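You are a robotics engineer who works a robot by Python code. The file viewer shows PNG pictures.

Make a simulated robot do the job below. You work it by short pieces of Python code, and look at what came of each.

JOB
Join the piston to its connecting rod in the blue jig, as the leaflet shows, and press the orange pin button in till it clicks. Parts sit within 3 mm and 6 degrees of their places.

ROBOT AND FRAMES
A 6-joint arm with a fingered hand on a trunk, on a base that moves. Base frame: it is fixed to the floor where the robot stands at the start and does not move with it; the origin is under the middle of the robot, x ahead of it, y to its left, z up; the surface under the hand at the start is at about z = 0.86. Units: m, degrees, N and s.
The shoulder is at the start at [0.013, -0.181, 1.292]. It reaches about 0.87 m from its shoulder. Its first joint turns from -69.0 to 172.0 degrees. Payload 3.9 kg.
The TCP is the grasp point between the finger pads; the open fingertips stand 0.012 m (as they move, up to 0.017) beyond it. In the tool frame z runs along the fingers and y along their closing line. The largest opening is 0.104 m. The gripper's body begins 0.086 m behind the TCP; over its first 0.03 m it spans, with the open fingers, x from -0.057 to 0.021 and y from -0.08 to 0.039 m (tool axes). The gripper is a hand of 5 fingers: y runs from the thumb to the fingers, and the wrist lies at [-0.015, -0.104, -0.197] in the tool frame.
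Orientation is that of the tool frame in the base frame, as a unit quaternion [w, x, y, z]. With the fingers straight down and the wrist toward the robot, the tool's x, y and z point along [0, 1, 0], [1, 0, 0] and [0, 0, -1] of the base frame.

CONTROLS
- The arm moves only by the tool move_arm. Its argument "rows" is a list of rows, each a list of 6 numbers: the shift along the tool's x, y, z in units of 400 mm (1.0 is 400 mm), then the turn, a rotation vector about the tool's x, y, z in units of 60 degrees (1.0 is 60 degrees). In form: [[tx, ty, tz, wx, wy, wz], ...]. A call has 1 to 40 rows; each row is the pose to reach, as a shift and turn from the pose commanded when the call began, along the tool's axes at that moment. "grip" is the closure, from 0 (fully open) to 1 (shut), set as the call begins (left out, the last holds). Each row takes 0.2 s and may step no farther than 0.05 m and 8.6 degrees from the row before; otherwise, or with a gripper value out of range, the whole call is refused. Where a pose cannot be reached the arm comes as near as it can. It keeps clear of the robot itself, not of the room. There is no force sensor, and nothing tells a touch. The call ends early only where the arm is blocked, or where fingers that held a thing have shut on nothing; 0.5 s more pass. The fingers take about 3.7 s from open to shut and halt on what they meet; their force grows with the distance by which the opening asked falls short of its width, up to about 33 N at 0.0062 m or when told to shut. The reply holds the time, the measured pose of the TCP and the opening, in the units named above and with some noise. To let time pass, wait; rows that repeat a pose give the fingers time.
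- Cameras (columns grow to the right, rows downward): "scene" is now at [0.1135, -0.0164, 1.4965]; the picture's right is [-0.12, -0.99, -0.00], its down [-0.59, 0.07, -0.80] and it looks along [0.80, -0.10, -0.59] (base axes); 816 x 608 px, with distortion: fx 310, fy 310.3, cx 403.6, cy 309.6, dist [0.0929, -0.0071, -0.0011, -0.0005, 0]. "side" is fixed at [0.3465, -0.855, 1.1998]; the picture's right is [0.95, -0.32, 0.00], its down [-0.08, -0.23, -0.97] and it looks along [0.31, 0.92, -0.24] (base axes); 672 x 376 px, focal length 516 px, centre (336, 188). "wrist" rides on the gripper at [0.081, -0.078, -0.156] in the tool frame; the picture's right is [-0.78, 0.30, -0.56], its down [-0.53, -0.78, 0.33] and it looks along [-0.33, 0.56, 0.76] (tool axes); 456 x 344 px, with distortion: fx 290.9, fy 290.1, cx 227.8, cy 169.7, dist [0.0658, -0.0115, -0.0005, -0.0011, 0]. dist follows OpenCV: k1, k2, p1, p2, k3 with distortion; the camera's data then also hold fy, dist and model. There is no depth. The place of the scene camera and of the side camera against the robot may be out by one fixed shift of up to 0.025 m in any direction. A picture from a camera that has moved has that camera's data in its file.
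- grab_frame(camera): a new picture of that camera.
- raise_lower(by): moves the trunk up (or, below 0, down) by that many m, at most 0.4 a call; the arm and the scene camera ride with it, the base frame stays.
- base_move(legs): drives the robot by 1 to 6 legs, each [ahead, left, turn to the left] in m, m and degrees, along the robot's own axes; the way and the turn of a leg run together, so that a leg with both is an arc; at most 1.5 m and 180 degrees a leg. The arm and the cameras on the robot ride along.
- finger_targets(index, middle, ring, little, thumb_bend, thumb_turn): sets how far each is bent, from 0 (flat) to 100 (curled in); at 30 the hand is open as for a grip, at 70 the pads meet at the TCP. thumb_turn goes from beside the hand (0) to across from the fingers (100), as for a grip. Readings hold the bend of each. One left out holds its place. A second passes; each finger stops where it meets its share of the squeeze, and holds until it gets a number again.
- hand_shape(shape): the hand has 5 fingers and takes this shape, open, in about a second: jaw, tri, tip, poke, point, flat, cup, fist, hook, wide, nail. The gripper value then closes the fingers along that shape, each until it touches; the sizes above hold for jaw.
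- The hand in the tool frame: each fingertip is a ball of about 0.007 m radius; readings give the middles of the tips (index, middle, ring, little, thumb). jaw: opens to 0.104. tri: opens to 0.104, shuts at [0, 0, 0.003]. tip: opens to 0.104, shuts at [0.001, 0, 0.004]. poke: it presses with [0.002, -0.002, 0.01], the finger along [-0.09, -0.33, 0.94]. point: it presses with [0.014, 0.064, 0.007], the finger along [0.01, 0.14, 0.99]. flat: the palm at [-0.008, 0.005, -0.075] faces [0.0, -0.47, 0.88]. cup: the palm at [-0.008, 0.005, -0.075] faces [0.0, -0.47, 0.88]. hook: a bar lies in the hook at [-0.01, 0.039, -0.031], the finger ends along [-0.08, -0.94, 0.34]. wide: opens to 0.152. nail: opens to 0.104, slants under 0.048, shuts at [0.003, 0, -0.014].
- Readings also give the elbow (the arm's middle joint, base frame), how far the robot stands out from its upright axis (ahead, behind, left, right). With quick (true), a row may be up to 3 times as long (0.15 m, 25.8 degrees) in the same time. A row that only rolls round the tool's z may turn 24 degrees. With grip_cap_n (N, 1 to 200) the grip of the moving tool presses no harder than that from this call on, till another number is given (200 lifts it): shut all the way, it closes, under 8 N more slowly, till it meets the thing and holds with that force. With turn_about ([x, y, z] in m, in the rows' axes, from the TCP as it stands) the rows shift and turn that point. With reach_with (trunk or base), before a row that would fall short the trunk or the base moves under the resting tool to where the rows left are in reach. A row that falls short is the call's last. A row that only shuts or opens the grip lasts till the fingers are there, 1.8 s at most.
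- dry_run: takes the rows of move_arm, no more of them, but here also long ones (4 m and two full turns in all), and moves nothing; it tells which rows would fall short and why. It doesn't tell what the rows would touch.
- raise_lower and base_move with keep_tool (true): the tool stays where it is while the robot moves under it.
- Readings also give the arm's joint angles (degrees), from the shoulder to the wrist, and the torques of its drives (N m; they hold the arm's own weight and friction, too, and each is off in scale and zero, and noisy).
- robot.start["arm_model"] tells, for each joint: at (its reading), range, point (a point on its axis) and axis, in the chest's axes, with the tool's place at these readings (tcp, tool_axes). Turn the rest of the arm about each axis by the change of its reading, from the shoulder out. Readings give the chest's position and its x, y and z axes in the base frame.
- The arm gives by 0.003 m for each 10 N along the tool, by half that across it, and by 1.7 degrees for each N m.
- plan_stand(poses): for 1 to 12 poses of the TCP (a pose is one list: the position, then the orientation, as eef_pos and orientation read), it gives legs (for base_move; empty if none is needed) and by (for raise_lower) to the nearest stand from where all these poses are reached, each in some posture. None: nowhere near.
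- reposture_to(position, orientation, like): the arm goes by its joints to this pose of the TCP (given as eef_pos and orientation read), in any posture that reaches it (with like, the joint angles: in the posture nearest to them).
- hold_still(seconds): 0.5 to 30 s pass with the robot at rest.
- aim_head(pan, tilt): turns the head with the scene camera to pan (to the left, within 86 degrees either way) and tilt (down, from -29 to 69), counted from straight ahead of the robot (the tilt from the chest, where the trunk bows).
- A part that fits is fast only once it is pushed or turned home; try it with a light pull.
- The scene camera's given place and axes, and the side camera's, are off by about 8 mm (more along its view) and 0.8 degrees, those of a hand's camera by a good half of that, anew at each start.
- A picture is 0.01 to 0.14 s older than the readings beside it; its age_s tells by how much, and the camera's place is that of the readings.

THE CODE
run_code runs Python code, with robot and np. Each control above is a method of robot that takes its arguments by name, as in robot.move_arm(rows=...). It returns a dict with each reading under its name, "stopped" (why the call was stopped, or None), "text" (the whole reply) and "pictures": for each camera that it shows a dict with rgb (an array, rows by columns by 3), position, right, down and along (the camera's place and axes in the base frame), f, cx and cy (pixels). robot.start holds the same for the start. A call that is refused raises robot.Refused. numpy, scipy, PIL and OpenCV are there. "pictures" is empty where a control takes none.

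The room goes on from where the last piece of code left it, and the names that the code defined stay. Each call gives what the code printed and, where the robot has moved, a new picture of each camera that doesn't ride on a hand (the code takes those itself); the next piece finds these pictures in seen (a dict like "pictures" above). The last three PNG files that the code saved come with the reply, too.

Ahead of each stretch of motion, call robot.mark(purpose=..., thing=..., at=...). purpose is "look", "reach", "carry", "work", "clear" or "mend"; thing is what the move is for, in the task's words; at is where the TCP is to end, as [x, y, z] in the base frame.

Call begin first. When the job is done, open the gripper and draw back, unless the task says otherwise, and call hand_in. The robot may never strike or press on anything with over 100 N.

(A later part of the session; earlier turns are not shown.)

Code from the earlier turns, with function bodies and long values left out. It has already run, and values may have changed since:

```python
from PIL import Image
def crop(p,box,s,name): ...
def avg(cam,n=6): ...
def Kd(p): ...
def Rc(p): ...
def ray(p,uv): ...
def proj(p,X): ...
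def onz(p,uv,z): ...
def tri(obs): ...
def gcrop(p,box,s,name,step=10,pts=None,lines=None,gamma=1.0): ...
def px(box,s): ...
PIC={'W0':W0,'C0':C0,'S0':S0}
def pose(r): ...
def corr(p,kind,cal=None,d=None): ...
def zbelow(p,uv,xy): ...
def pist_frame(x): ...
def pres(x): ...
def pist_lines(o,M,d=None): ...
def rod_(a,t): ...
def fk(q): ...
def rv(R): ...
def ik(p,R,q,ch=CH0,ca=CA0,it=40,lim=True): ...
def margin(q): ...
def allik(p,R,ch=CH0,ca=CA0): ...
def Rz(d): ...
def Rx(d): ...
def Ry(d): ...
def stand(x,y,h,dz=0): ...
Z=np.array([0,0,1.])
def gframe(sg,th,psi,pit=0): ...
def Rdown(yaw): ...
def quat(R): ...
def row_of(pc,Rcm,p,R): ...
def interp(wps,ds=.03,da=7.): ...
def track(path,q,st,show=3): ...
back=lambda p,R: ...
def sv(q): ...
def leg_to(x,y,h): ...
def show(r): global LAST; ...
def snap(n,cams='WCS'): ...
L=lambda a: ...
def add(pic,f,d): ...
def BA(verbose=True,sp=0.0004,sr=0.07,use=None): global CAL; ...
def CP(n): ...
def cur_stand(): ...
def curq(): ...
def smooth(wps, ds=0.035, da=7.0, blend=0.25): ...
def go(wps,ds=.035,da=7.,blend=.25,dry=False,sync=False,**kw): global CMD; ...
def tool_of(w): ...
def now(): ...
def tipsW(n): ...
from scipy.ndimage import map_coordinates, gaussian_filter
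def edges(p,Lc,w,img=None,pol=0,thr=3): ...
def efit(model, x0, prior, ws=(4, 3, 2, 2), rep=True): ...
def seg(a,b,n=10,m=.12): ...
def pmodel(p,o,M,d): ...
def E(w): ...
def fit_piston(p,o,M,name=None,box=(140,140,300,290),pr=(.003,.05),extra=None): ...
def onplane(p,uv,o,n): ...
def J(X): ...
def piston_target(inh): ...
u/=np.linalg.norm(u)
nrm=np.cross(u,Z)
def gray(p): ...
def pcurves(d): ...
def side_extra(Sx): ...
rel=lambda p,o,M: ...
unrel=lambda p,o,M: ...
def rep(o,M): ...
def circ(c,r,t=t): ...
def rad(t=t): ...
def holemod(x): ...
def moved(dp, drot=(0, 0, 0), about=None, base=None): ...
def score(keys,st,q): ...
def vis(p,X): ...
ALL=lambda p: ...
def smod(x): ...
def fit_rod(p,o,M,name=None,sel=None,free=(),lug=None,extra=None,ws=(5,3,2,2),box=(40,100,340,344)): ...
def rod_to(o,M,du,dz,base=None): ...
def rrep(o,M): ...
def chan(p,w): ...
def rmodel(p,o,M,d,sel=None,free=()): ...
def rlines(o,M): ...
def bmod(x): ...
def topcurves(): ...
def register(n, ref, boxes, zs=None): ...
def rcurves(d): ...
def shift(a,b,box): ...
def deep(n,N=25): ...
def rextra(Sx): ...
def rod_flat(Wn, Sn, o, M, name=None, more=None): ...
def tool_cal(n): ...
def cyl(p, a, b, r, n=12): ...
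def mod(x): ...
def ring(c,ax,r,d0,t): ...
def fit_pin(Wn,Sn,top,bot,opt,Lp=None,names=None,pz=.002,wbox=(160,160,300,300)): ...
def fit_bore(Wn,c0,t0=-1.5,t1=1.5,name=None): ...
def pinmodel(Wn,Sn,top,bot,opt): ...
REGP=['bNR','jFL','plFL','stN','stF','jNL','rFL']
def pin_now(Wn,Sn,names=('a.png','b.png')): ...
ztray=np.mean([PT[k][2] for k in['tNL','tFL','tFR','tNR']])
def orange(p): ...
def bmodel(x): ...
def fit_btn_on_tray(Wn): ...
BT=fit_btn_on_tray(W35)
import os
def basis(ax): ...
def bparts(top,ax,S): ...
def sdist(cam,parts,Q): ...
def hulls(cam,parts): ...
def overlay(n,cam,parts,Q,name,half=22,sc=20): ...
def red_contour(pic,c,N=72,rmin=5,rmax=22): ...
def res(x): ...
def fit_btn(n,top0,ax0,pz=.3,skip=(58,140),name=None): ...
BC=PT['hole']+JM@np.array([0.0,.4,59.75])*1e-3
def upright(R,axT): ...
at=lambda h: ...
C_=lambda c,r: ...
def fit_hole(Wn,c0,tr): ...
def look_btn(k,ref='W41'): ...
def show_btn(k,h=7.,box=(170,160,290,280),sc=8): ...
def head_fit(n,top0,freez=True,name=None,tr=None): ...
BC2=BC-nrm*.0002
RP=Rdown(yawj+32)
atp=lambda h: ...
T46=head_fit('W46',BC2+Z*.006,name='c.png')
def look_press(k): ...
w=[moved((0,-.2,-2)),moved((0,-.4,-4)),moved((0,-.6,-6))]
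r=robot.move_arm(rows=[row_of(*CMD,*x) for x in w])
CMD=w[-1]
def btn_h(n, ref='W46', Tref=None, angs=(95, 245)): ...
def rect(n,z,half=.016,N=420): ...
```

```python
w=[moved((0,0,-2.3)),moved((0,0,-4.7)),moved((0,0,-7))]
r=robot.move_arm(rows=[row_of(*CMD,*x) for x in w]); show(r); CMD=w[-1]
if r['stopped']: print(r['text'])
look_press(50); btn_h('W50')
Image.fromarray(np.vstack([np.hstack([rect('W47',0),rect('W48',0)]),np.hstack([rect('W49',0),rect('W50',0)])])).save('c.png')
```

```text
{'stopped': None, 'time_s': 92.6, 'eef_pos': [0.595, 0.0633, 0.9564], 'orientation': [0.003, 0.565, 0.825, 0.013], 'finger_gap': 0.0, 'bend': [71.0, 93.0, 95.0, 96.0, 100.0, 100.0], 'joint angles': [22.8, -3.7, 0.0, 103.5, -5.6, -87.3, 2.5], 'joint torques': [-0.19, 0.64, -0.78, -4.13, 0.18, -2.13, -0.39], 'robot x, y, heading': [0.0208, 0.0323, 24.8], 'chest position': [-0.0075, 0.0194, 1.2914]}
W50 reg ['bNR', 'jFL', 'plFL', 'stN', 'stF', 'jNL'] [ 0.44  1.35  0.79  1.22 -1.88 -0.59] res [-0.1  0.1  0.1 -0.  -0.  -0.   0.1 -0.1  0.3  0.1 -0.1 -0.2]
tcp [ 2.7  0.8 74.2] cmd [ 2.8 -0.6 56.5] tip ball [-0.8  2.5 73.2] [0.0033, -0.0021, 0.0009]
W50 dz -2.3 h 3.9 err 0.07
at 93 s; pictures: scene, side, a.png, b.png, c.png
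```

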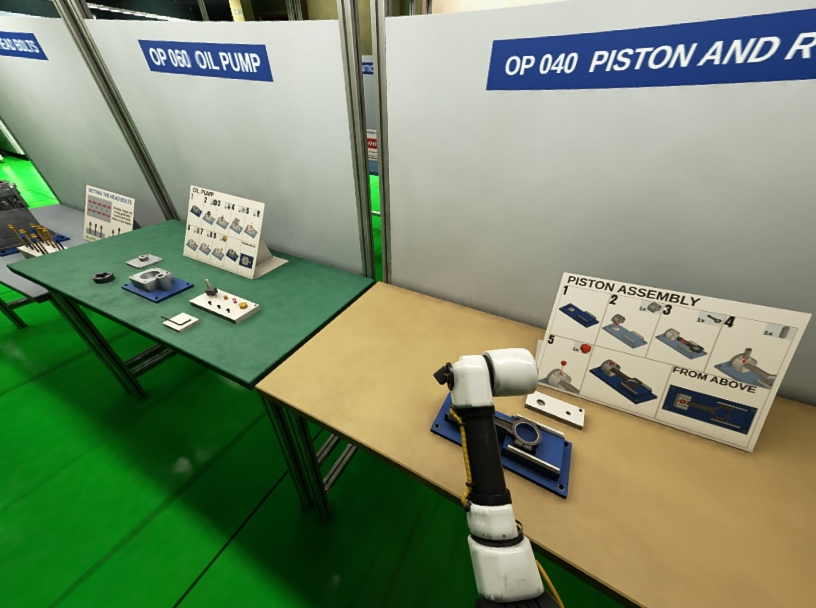

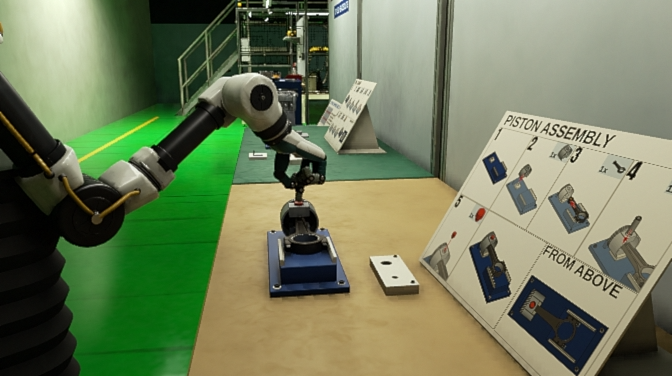

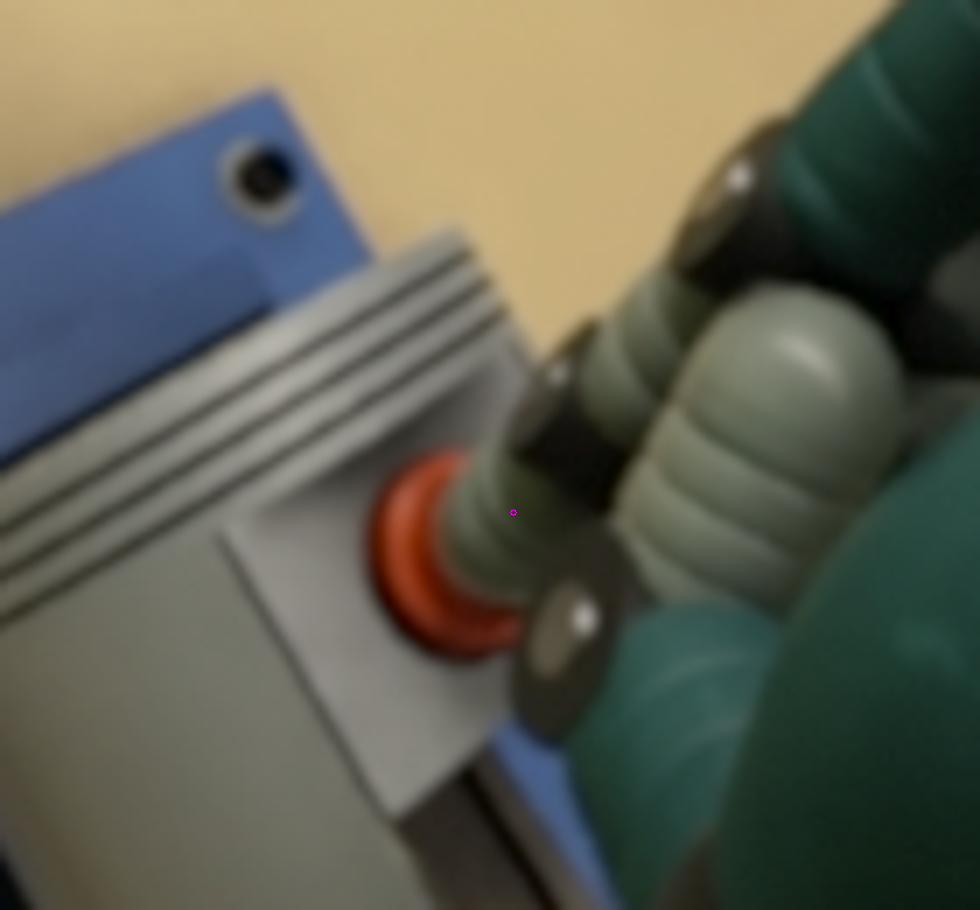

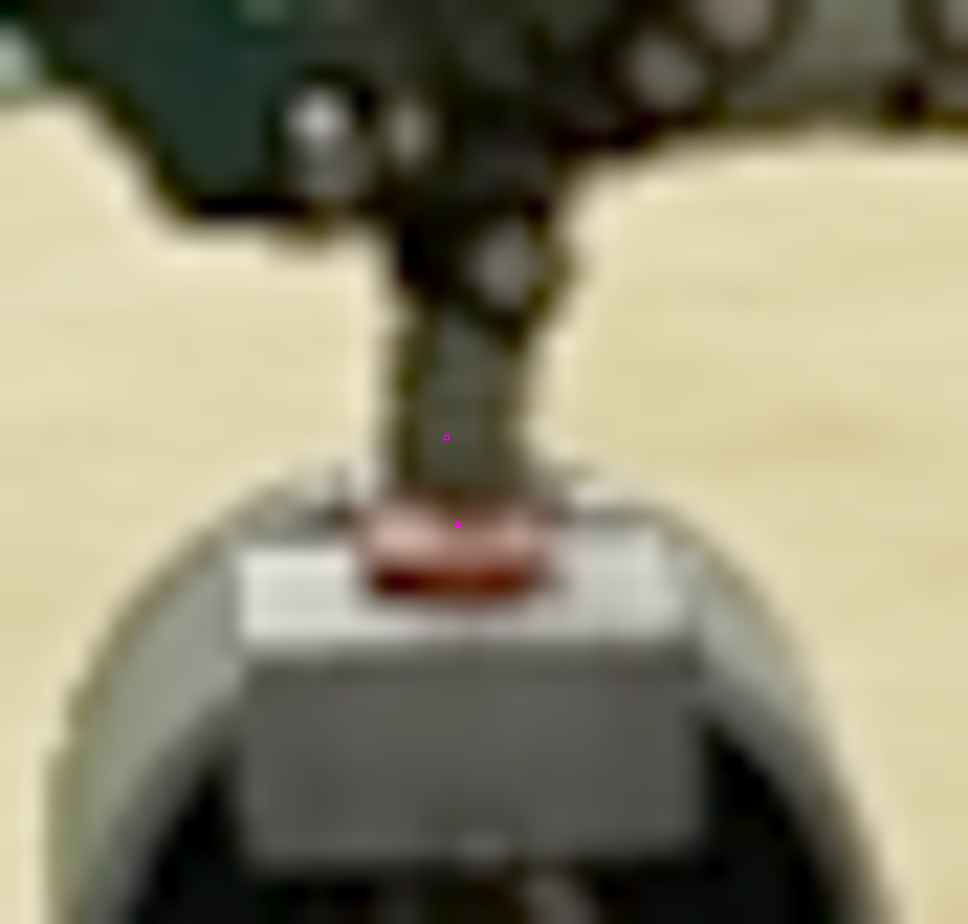

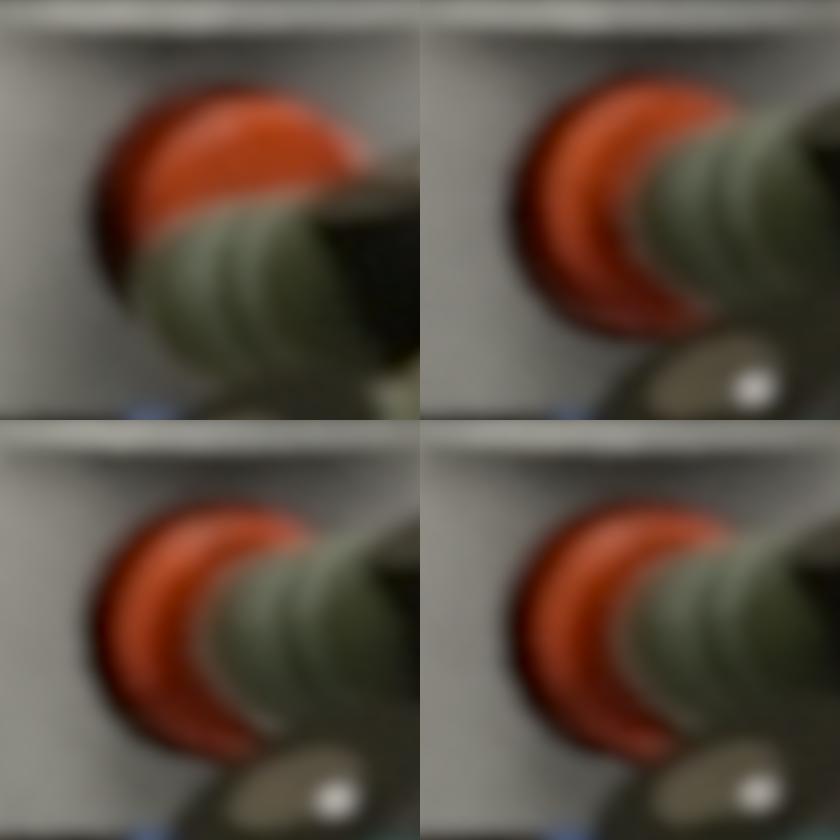

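```python
robot.mark(purpose='clear',thing='orange pin button',at=L(atp(.022)[0]))
w=[moved((0,0,6)),moved((0,.3,13)),moved((0,.5,21)),moved((0,.5,29)),atp(.022)]
r=robot.move_arm(rows=[row_of(*CMD,*x) for x in w]); show(r); CMD=w[-1]
look_press(51); btn_h('W51'); T51=head_fit('W51',BC2+Z*.004,tr=np.arange(50,310,6))
def sc(n): 
    gcrop(CP(n),(284,192,314,214),14,'t.png',step=0,gamma=.6); a=np.array(Image.open('t.png')); os.remove('t.png'); return a
Image.fromarray(np.vstack([np.hstack([rect('W46',0),rect('W51',0)]),np.hstack([sc('S46'),sc('S51')])])).save('b.png')
gcrop(CP('W51'),(0,0,456,344),2.5,'a.png',step=0,gamma=.8)
```

```text
{'stopped': None, 'time_s': 94.1, 'eef_pos': [0.593, 0.063, 0.974], 'orientation': [-0.001, 0.565, 0.825, 0.001], 'finger_gap': 0.0, 'bend': [70.0, 93.0, 95.0, 96.0, 100.0, 100.0], 'joint angles': [24.8, -4.5, 0.0, 105.2, -6.5, -92.2, 1.8], 'joint torques': [14.72, 0.0, -0.99, 5.38, -0.44, 0.74, 0.08], 'robot x, y, heading': [0.0209, 0.0323, 24.8], 'chest position': [-0.0026, 0.0196, 1.2921]}
W51 reg ['bNR', 'jFL', 'plFL', 'stN', 'stF', 'jNL'] [-0.1   0.8  -0.13  0.26 -0.54 -0.45] res [-0.3  0.   0.1  0.   0.1  0.1 -0.1  0.   0.2 -0.5  0.   0. ]
tcp [ 0.2  0.8 92.7] cmd [ 2.6 -0.2 91.8] tip ball [ 0.1  3.1 90.1] [0.002, 0.0012, 0.0026]
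W51 dz -0.4 h 5.8 err 0.014
W51 r 8.77 top [-0.2   0.73 64.99] above flat 5.24
at 94 s; pictures: scene, side, b.png, a.png
```

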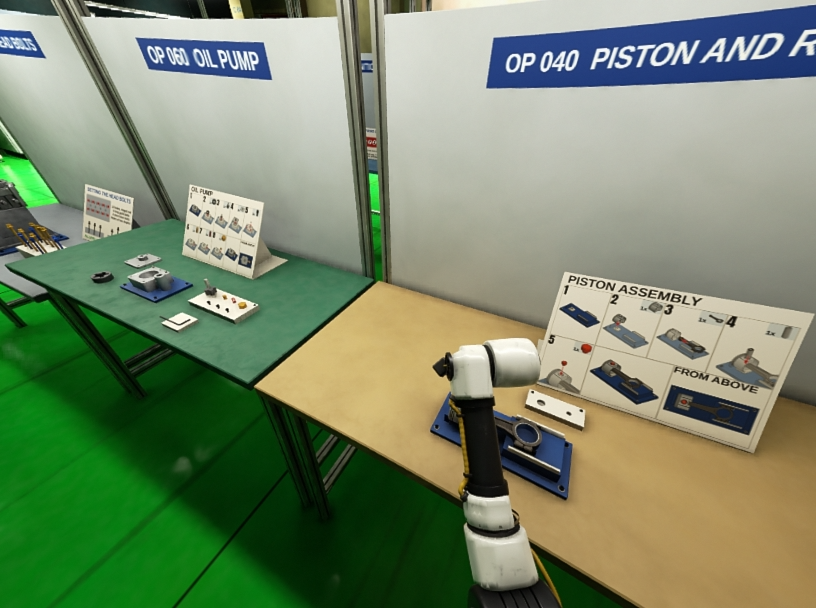

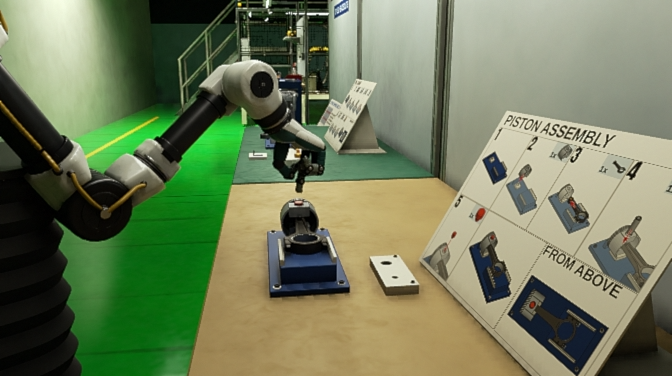

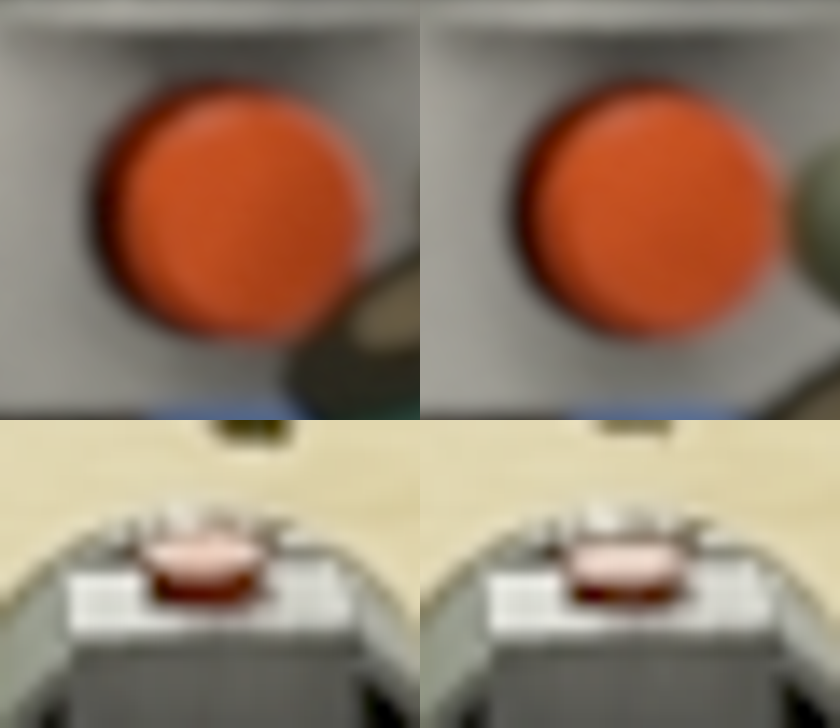

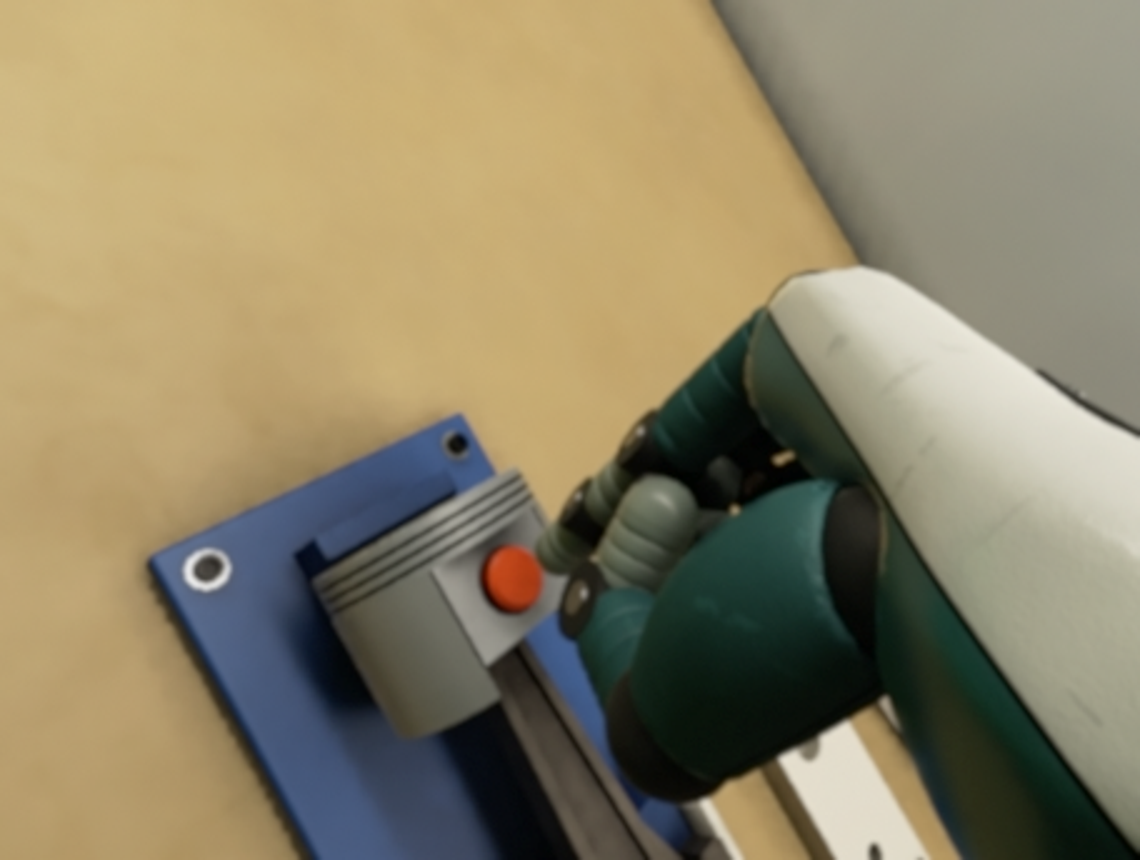

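```python
H0=np.r_[BT[:2],ztray]
def fit_circle(Wn,c0,r0,tr,pol=1,pr=.001):
    def m(x):
        c=c0+nrm*x[0]+u*x[1]; D=np.cos(tr)[:,None]*nrm+np.sin(tr)[:,None]*u
        return [(Wn,c+(r0+x[2])*D,D*pol,None)]
    x=efit(m,[0,0,0],[.002,.002,pr],ws=(3,2,2),rep=False); c=c0+nrm*x[0]+u*x[1]; print('circle',J(c).round(2),'r',((r0+x[2])*1e3).round(2)); return c,m(x)[0][1]
HT,arc=fit_circle(CP('W40'),H0,.005,np.radians(np.arange(0,360,10))); print(J(H0))
for n in('W35','W36','W37','W38'):
    t=head_fit(n,HT+Z*.009); print('   above tray',((t-HT)[2]*1e3).round(2))
# side view: vertical profiles through the button
import matplotlib; matplotlib.use('Agg')
```

```text
circle [ 135.9  -210.17   -5.72] r 5.07
[ 135.9131 -210.3489   -5.7236]
W35 r 8.46 top [ 135.9  -209.69    3.14] above flat -56.61
   above tray 8.86
W36 r 8.86 top [ 135.9  -209.86    3.69] above flat -56.06
   above tray 9.41
W37 r 8.79 top [ 135.9  -209.62    3.73] above flat -56.02
   above tray 9.45
W38 r 8.76 top [ 135.9  -209.51    3.72] above flat -56.03
   above tray 9.45
Traceback (most recent call last):
  File "code90", line 11, in <module>
    import matplotlib; matplotlib.use('Agg')
    ^^^^^^^^^^^^^^^^^
ModuleNotFoundError: No module named 'matplotlib'
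at 94 s; pictures: none, as the robot has not moved
```

```python
np.set_printoptions(linewidth=200)
print('rows',np.arange(197,209))
for n in('S34','S45','S46','S47','S48','S49','S50','S51'):
    a=PIC[n]['rgb'].astype(float)@[.3,.59,.11]; print(n,a[197:209,297:301].mean(1).round(0),a[197:209,295:297].mean(1).round(0))
S=CP('S51')
for h in(0,4,5,6,7): print(h,proj(S,np.array([BC+Z*h*1e-3+u*.0076,BC+Z*h*1e-3,BC+Z*(h-1.2)*1e-3-u*.0088]))[:,1].round(2))
print('rows',np.arange(268,281))
for n in('S30','S34','S38'):
    a=PIC[n]['rgb'].astype(float)@[.3,.59,.11]; print(n,a[268:281,393:398].mean(1).round(0))
for h in(0,7,8,9,10): print(h,proj(S,np.array([HT+Z*h*1e-3+u*.0076,HT+Z*h*1e-3,HT+Z*(h-1.2)*1e-3-u*.0088]))[:,1].round(2))
a=PIC['S51']['rgb'].astype(float)@[.3,.59,.11]; print(a[268:281,393:398].mean(1).round(0))
ims=[sc(n) for n in('S46','S47','S48','S49','S50','S51')]
Image.fromarray(np.vstack([np.hstack(ims[:3]),np.hstack(ims[3:])])).save('a.png')
gcrop(S,(383,264,409,286),36,'b.png',step=0,gamma=.6); gcrop(CP('S34'),(383,264,409,286),36,'b.png',step=0,gamma=.6)
```

```text
rows [197 198 199 200 201 202 203 204 205 206 207 208]
S34 [189. 172. 157.  65.   6.  60. 102.  62. 132. 186.  86.  39.] [190. 191. 172.  86.  20.  87. 159.  65.  93. 198.  95.  39.]
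S45 [184. 161. 136. 152. 190. 129.  42.   2.  32.  78.  44.  36.] [189. 184. 147. 130. 193. 112.  23.   1.  48. 108.  54.  34.]
S46 [188. 165. 140. 155. 192. 132.  48.  14.  57. 119.  62.  44.] [191. 186. 150. 131. 194. 115.  29.  10.  84. 175.  85.  43.]
S47 [130.  94.  81. 130. 181. 124.  42.   7.  34.  77.  47.  43.] [ 38.  34.  25.  75. 162.  93.  21.   6.  57. 120.  63.  43.]
S48 [ 25.  22.  18.  27.  64.  51.  24.  16.  52. 109.  58.  43.] [ 50.  50.  44.  64. 119.  70.  18.  10.  77. 161.  79.  42.]
S49 [ 34.  29.  26.  22.  42.  80.  62.  20.  51. 113.  59.  43.] [ 52.  46.  50.  52. 101. 141.  66.   9.  74. 156.  77.  43.]
S50 [ 34.  30.  26.  22.  51.  99.  66.  18.  51. 112.  59.  43.] [ 53.  47.  50.  51. 101. 145.  68.   8.  74. 156.  77.  42.]
S51 [188. 173. 151.  97. 191. 190.  96.  19.  60. 131.  66.  44.] [191. 190. 165.  98. 161. 176.  83.  10.  90. 188.  91.  43.]
0 [203.41 204.47 206.34]
4 [201.4  202.46 204.31]
5 [200.9  201.95 203.8 ]
6 [200.4  201.45 203.29]
7 [199.9  200.94 202.78]
rows [268 269 270 271 272 273 274 275 276 277 278 279 280]
S30 [221. 224. 155. 129. 135. 131. 103.  49.  38.  33.  85. 183. 198.]
S34 [221. 224. 155. 129. 135. 131. 102.  49.  37.  33.  84. 182. 197.]
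S38 [203. 205. 125.  96. 102.  90.  41.   8.   5.   4.  17.  53.  63.]
0 [274.82 276.75 279.73]
7 [270.74 272.63 275.58]
8 [270.16 272.04 274.98]
9 [269.57 271.45 274.39]
10 [268.99 270.87 273.79]
[218. 218. 218. 218. 218. 218. 222. 221. 122.  65. 160. 223. 219.]
at 94 s; pictures: a.png, b.png
```

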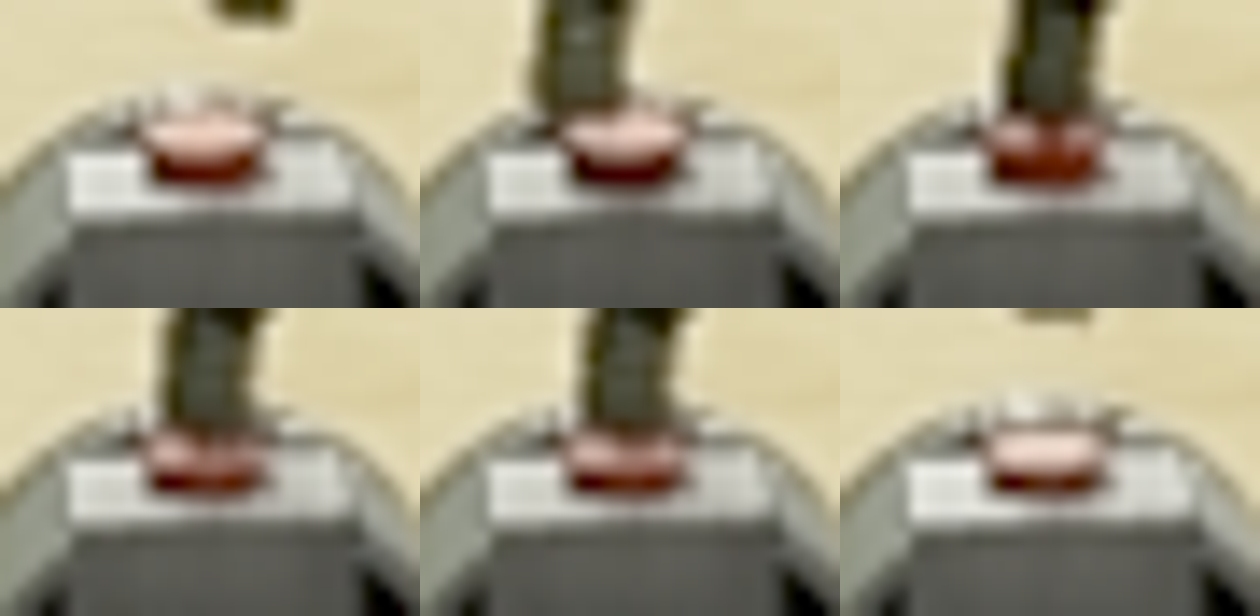

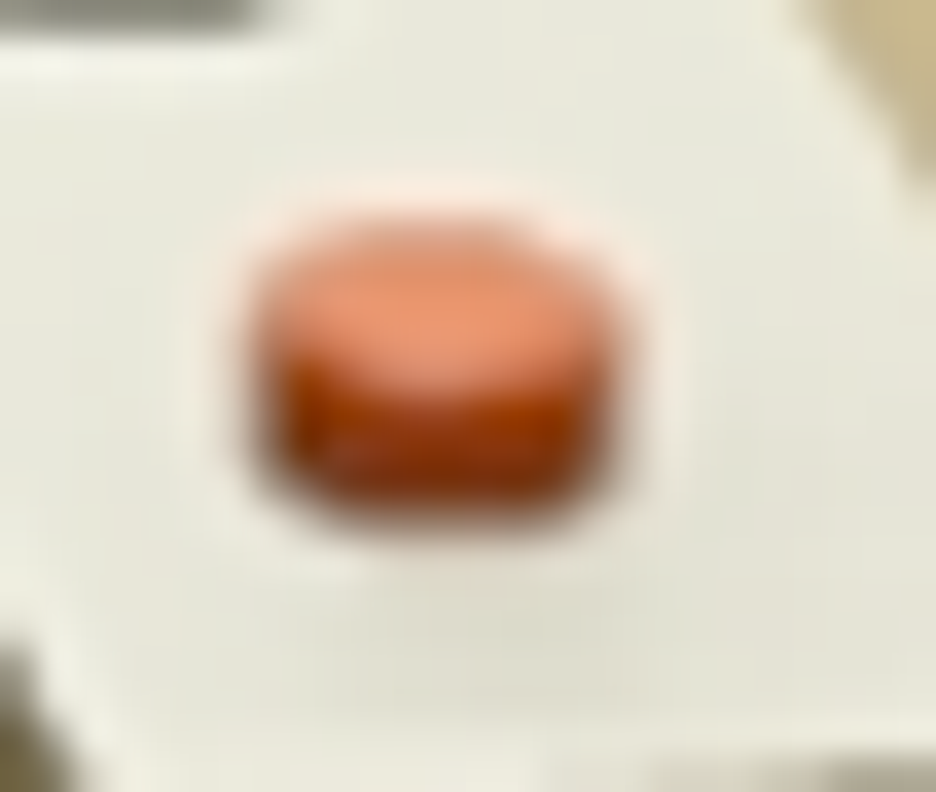

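```python
pinT=np.array([.0025,-.0002,-.0063])
atn=lambda h:(BC2+nrm*.002+Z*h-RP@pinT,RP)
robot.mark(purpose='reach',thing='orange pin button',at=L(atn(0)[0]))
r=robot.hand_shape(shape='nail'); show(r); print(r['fingertips'])
p0=CMD[0]; p1=atn(.031)[0]; p2=atn(.008)[0]
nslow=int(np.ceil((max(r['finger_gap'],.09)-.028)/.028/.2))
pts=[p0+(p1-p0)*(k+1)/nslow for k in range(nslow)]+[p1+(p2-p1)*f for f in(.15,.45,.8,1)]
rows=[row_of(*CMD,p,RP) for p in pts]
t=robot.dry_run(rows=rows+[row_of(*CMD,*atn(-.001))])['text']; print(t)
if t.startswith('every'):
    r=robot.move_arm(rows=rows,grip=.73); show(r); CMD=(p2,RP); print(r['fingertips'])
    def look_pinch(k):
        snap(k); n='W%d'%k; Wn=register(n,'W41',REGP); pt,Rt=tool_cal(n)
        print('pinch',J(pt+Rt@pinT).round(1),'cmd',J(CMD[0]+CMD[1]@pinT).round(1))
        gcrop(Wn,(160,150,300,290),7,'a.png',step=0,gamma=.7)
        gcrop(CP('S%d'%k),(272,180,328,236),17,'b.png',step=0,gamma=.6)
    look_pinch(52)
```

```text
{'stopped': None, 'time_s': 95.0, 'eef_pos': [0.5932, 0.0631, 0.9736], 'orientation': [-0.001, 0.565, 0.825, 0.001], 'finger_gap': 0.098, 'bend': [31.0, 93.0, 95.0, 96.0, 34.0, 98.0], 'joint angles': [24.8, -4.4, 0.0, 105.1, -6.5, -92.2, 1.8], 'joint torques': [14.21, 0.39, -1.17, 6.16, -0.48, 0.76, 0.07], 'robot x, y, heading': [0.0208, 0.0323, 24.8], 'chest position': [-0.0025, 0.0196, 1.2922]}
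[[0.0004, 0.058, 0.0031], [-0.0091, -0.0037, -0.0469], [-0.025, -0.0069, -0.0556], [-0.0369, -0.008, -0.061], [-0.0001, -0.0568, 0.0017]]
every row is in reach
fingertips at the last pose, as now bent (base frame): [[0.648, 0.082, 0.933], [0.594, 0.051, 0.982], [0.597, 0.035, 0.99], [0.6, 0.023, 0.996], [0.54, 0.04, 0.933]]
{'stopped': None, 'time_s': 100.3, 'eef_pos': [0.5954, 0.0607, 0.9436], 'orientation': [-0.002, 0.565, 0.825, 0.001], 'finger_gap': 0.0278, 'bend': [71.0, 93.0, 95.0, 96.0, 50.0, 100.0], 'joint angles': [22.2, -3.6, 0.0, 102.6, -5.6, -87.2, 2.4], 'joint torques': [14.32, 0.57, -1.01, 6.08, -0.55, 0.75, 0.13], 'robot x, y, heading': [0.0208, 0.0323, 24.8], 'chest position': [-0.0025, 0.0195, 1.2922]}
[[0.0019, 0.0206, -0.0142], [-0.0091, -0.0037, -0.0469], [-0.025, -0.0069, -0.0556], [-0.0358, -0.0073, -0.0619], [0.0021, -0.0213, -0.0148]]
W52 reg ['jFL', 'plFL', 'jNL', 'rFL'] [ 0.19  1.64 -0.79  1.66 -0.22  1.05] res [ 0.3 -0.   0.1 -0.  -0.2  0.2 -0.2 -0.2]
pinch [ 2.2  0.7 67.7] cmd [ 1.8  0.4 67.7]
at 100 s; pictures: scene, side, a.png, b.png
```

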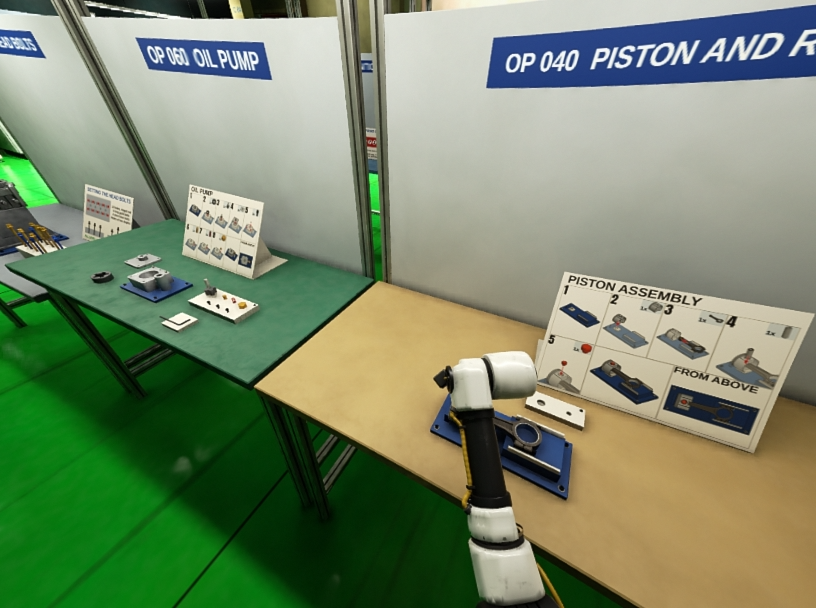

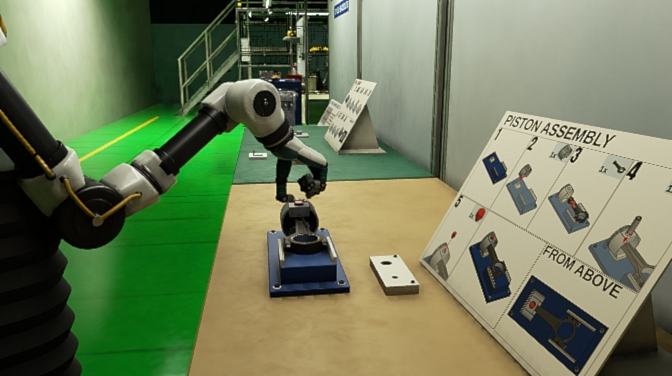

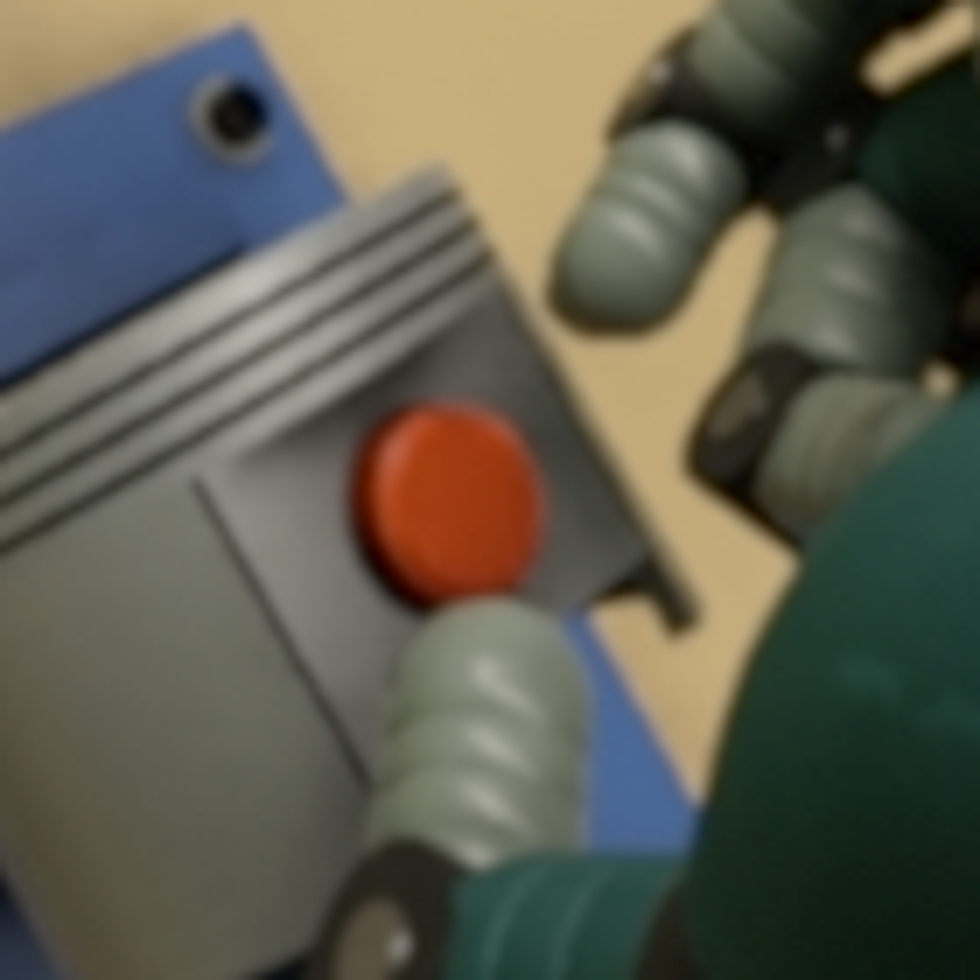

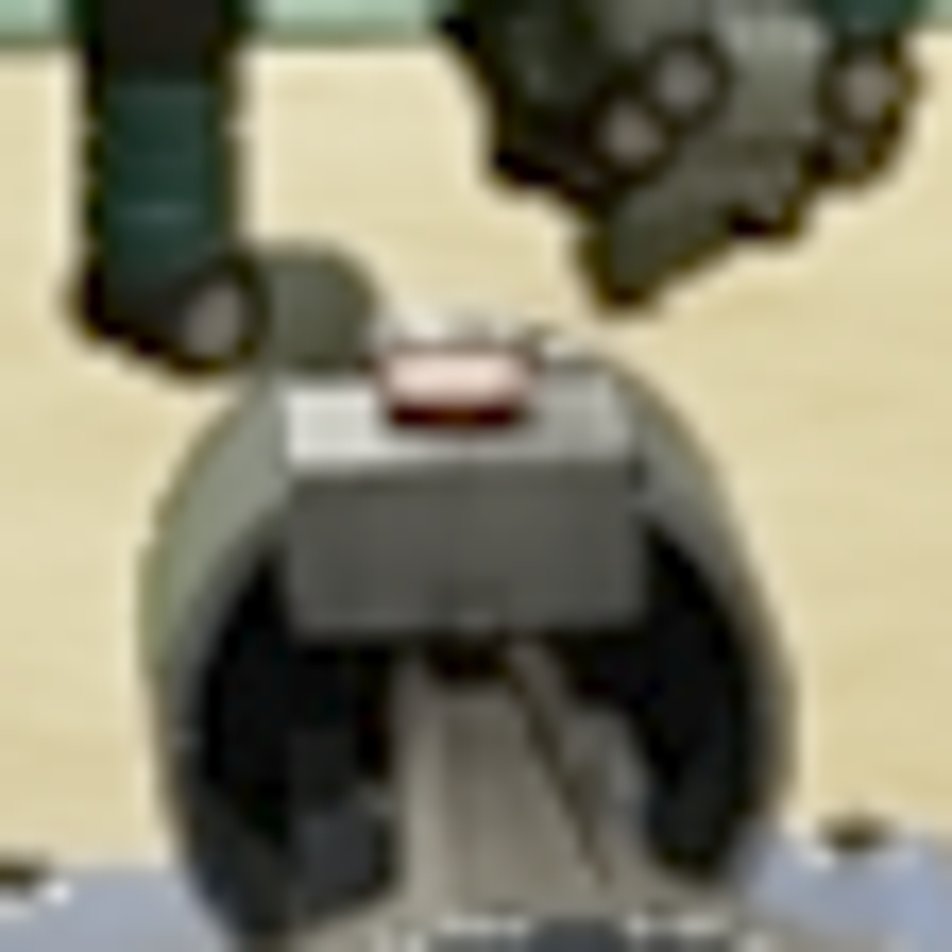

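```python
r=go([moved((-1.8,-.2,-4)),moved((-1.8,-.2,-8.8))],ds=.005); print(r['fingertips'])
look_pinch(53)
```

```text
{'stopped': None, 'time_s': 101.3, 'eef_pos': [0.5918, 0.0617, 0.9359], 'orientation': [-0.001, 0.565, 0.825, 0.001], 'finger_gap': 0.028, 'bend': [71.0, 93.0, 95.0, 96.0, 50.0, 100.0], 'joint angles': [21.1, -3.9, 0.0, 102.5, -5.9, -85.9, 2.4], 'joint torques': [12.65, -0.79, -1.25, 5.81, -0.54, 0.68, 0.07], 'robot x, y, heading': [0.0208, 0.0323, 24.8], 'chest position': [-0.0025, 0.0193, 1.2922]}
err mm [-1.8  0.7  1.6] deg [ 0.16  0.03 -0.04]
[[0.0019, 0.0206, -0.0142], [-0.0091, -0.0037, -0.0469], [-0.025, -0.0069, -0.0556], [-0.0358, -0.0073, -0.0619], [0.0021, -0.0213, -0.0148]]
W53 reg ['jFL', 'plFL', 'stF', 'jNL', 'rFL'] [-0.21  0.38  0.64 -0.36  0.15 -1.08] res [-0.   0.1 -0.2  0.1 -1.4 -3.9  0.3 -0.2  0.2  0.8]
pinch [-1.5  0.2 60.6] cmd [-0.   0.2 58.9]
at 101 s; pictures: scene, side, a.png, b.png
```

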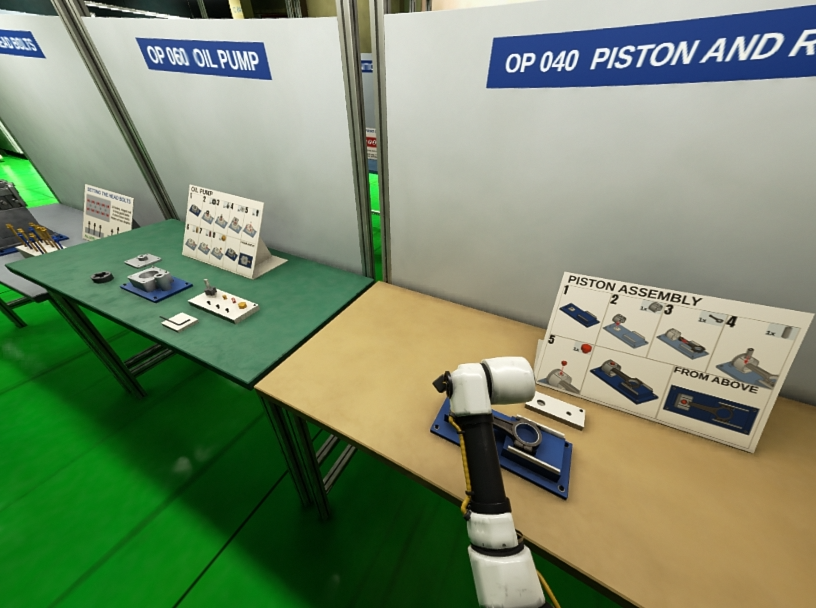

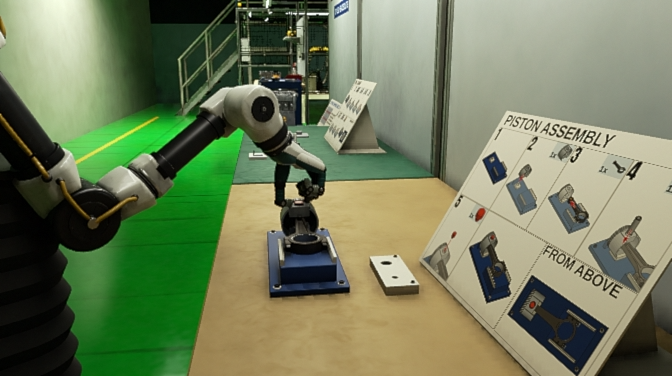

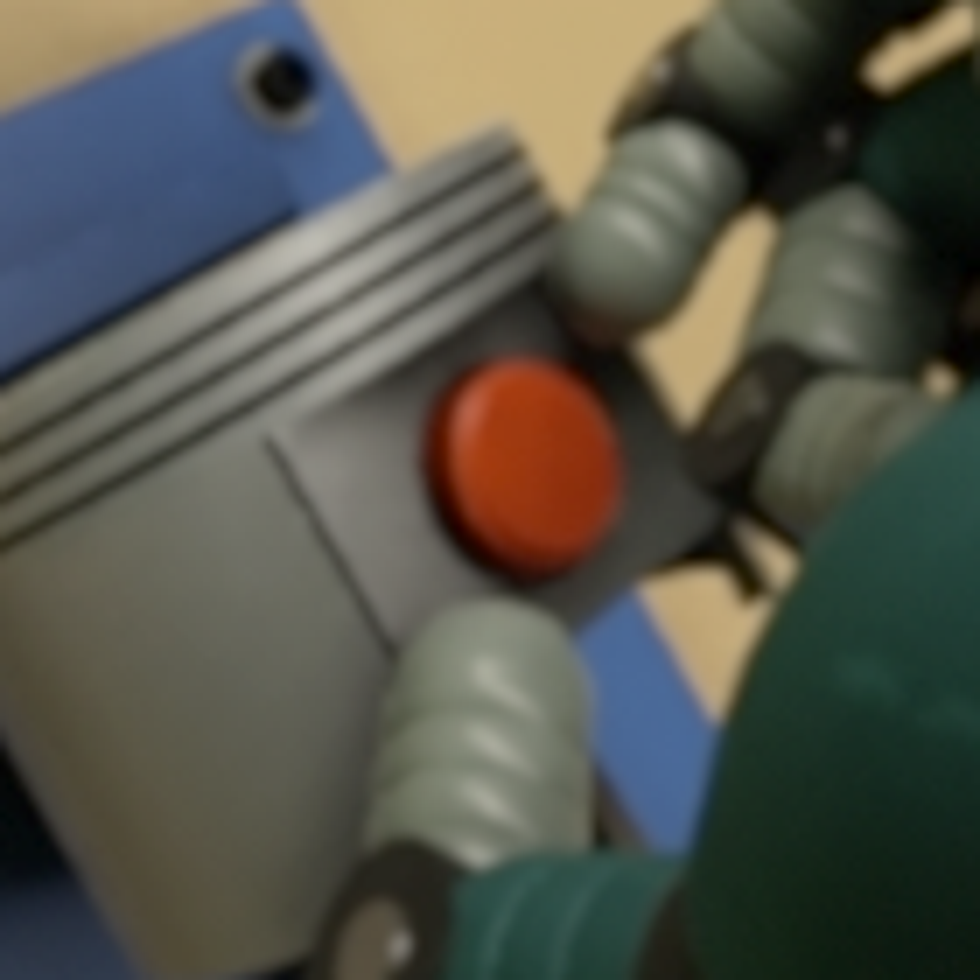

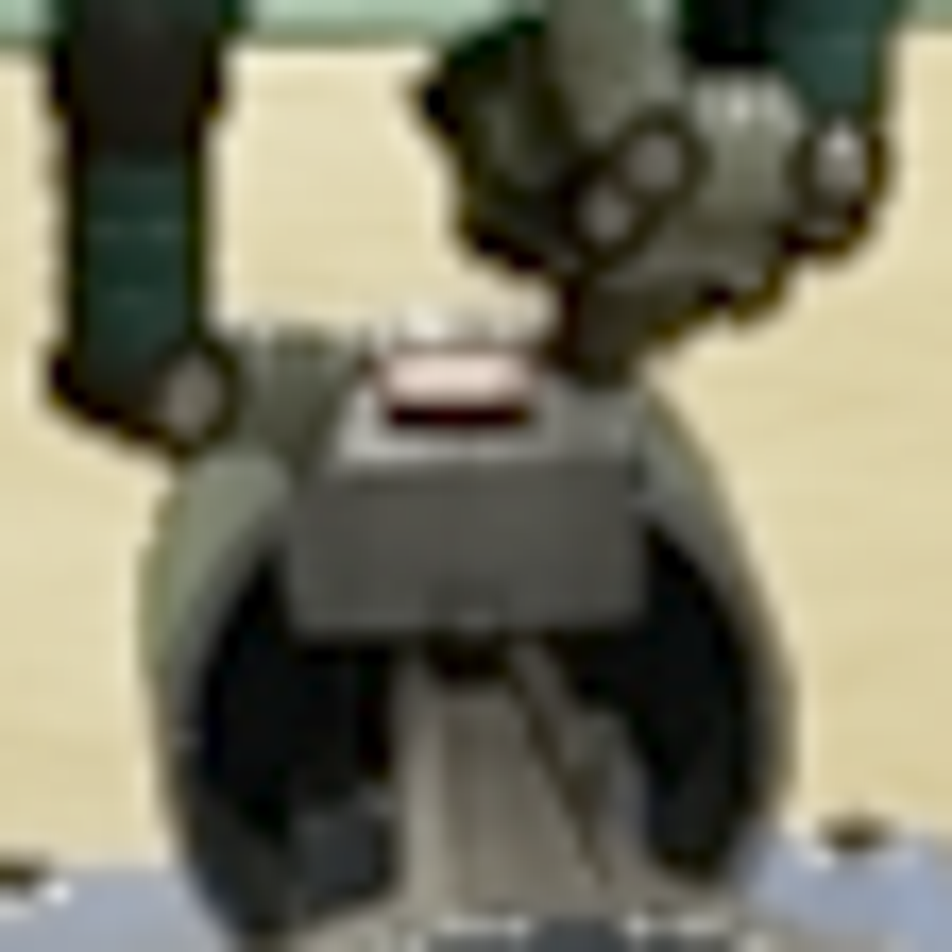

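```python
tgt=moved((1.3,.3,0))
robot.mark(purpose='work',thing='orange pin button',at=L(tgt[0]+Z*.005))
r=robot.move_arm(rows=[row_of(*CMD,*tgt)]*5,grip=1.0,grip_cap_n=5); show(r); CMD=tgt; print(r['fingertips'])
look_pinch(54)
print('piston',shift(PIC['S51'],PIC['S54'],(278,208,322,230)))
```

```text
{'stopped': None, 'time_s': 102.8, 'eef_pos': [0.5921, 0.0609, 0.9347], 'orientation': [-0.002, 0.565, 0.825, 0.002], 'finger_gap': 0.0182, 'bend': [73.0, 95.0, 97.0, 98.0, 50.0, 100.0], 'joint angles': [21.1, -3.8, 0.0, 102.3, -5.8, -85.7, 2.4], 'joint torques': [13.43, 0.0, -0.95, 5.97, -0.6, 1.01, 0.02], 'robot x, y, heading': [0.0208, 0.0323, 24.8], 'chest position': [-0.0027, 0.0194, 1.2921]}
[[0.003, 0.0173, -0.0147], [-0.0087, -0.0046, -0.0501], [-0.0248, -0.0069, -0.058], [-0.0358, -0.0079, -0.0641], [0.0017, -0.0137, -0.0161]]
W54 reg ['jFL', 'plFL', 'jNL', 'rFL'] [-0.24  0.43  2.05 -0.07  0.29 -0.88] res [-0.8 -0.1 -0.8  0.   0.3 -0.8  0.2  2.1]
pinch [-1.8 -0.  61.5] cmd [ 1.3  0.5 58.9]
piston (array([ 0.02, -0.15]), np.float64(0.991))
at 103 s; pictures: scene, side, a.png, b.png
```

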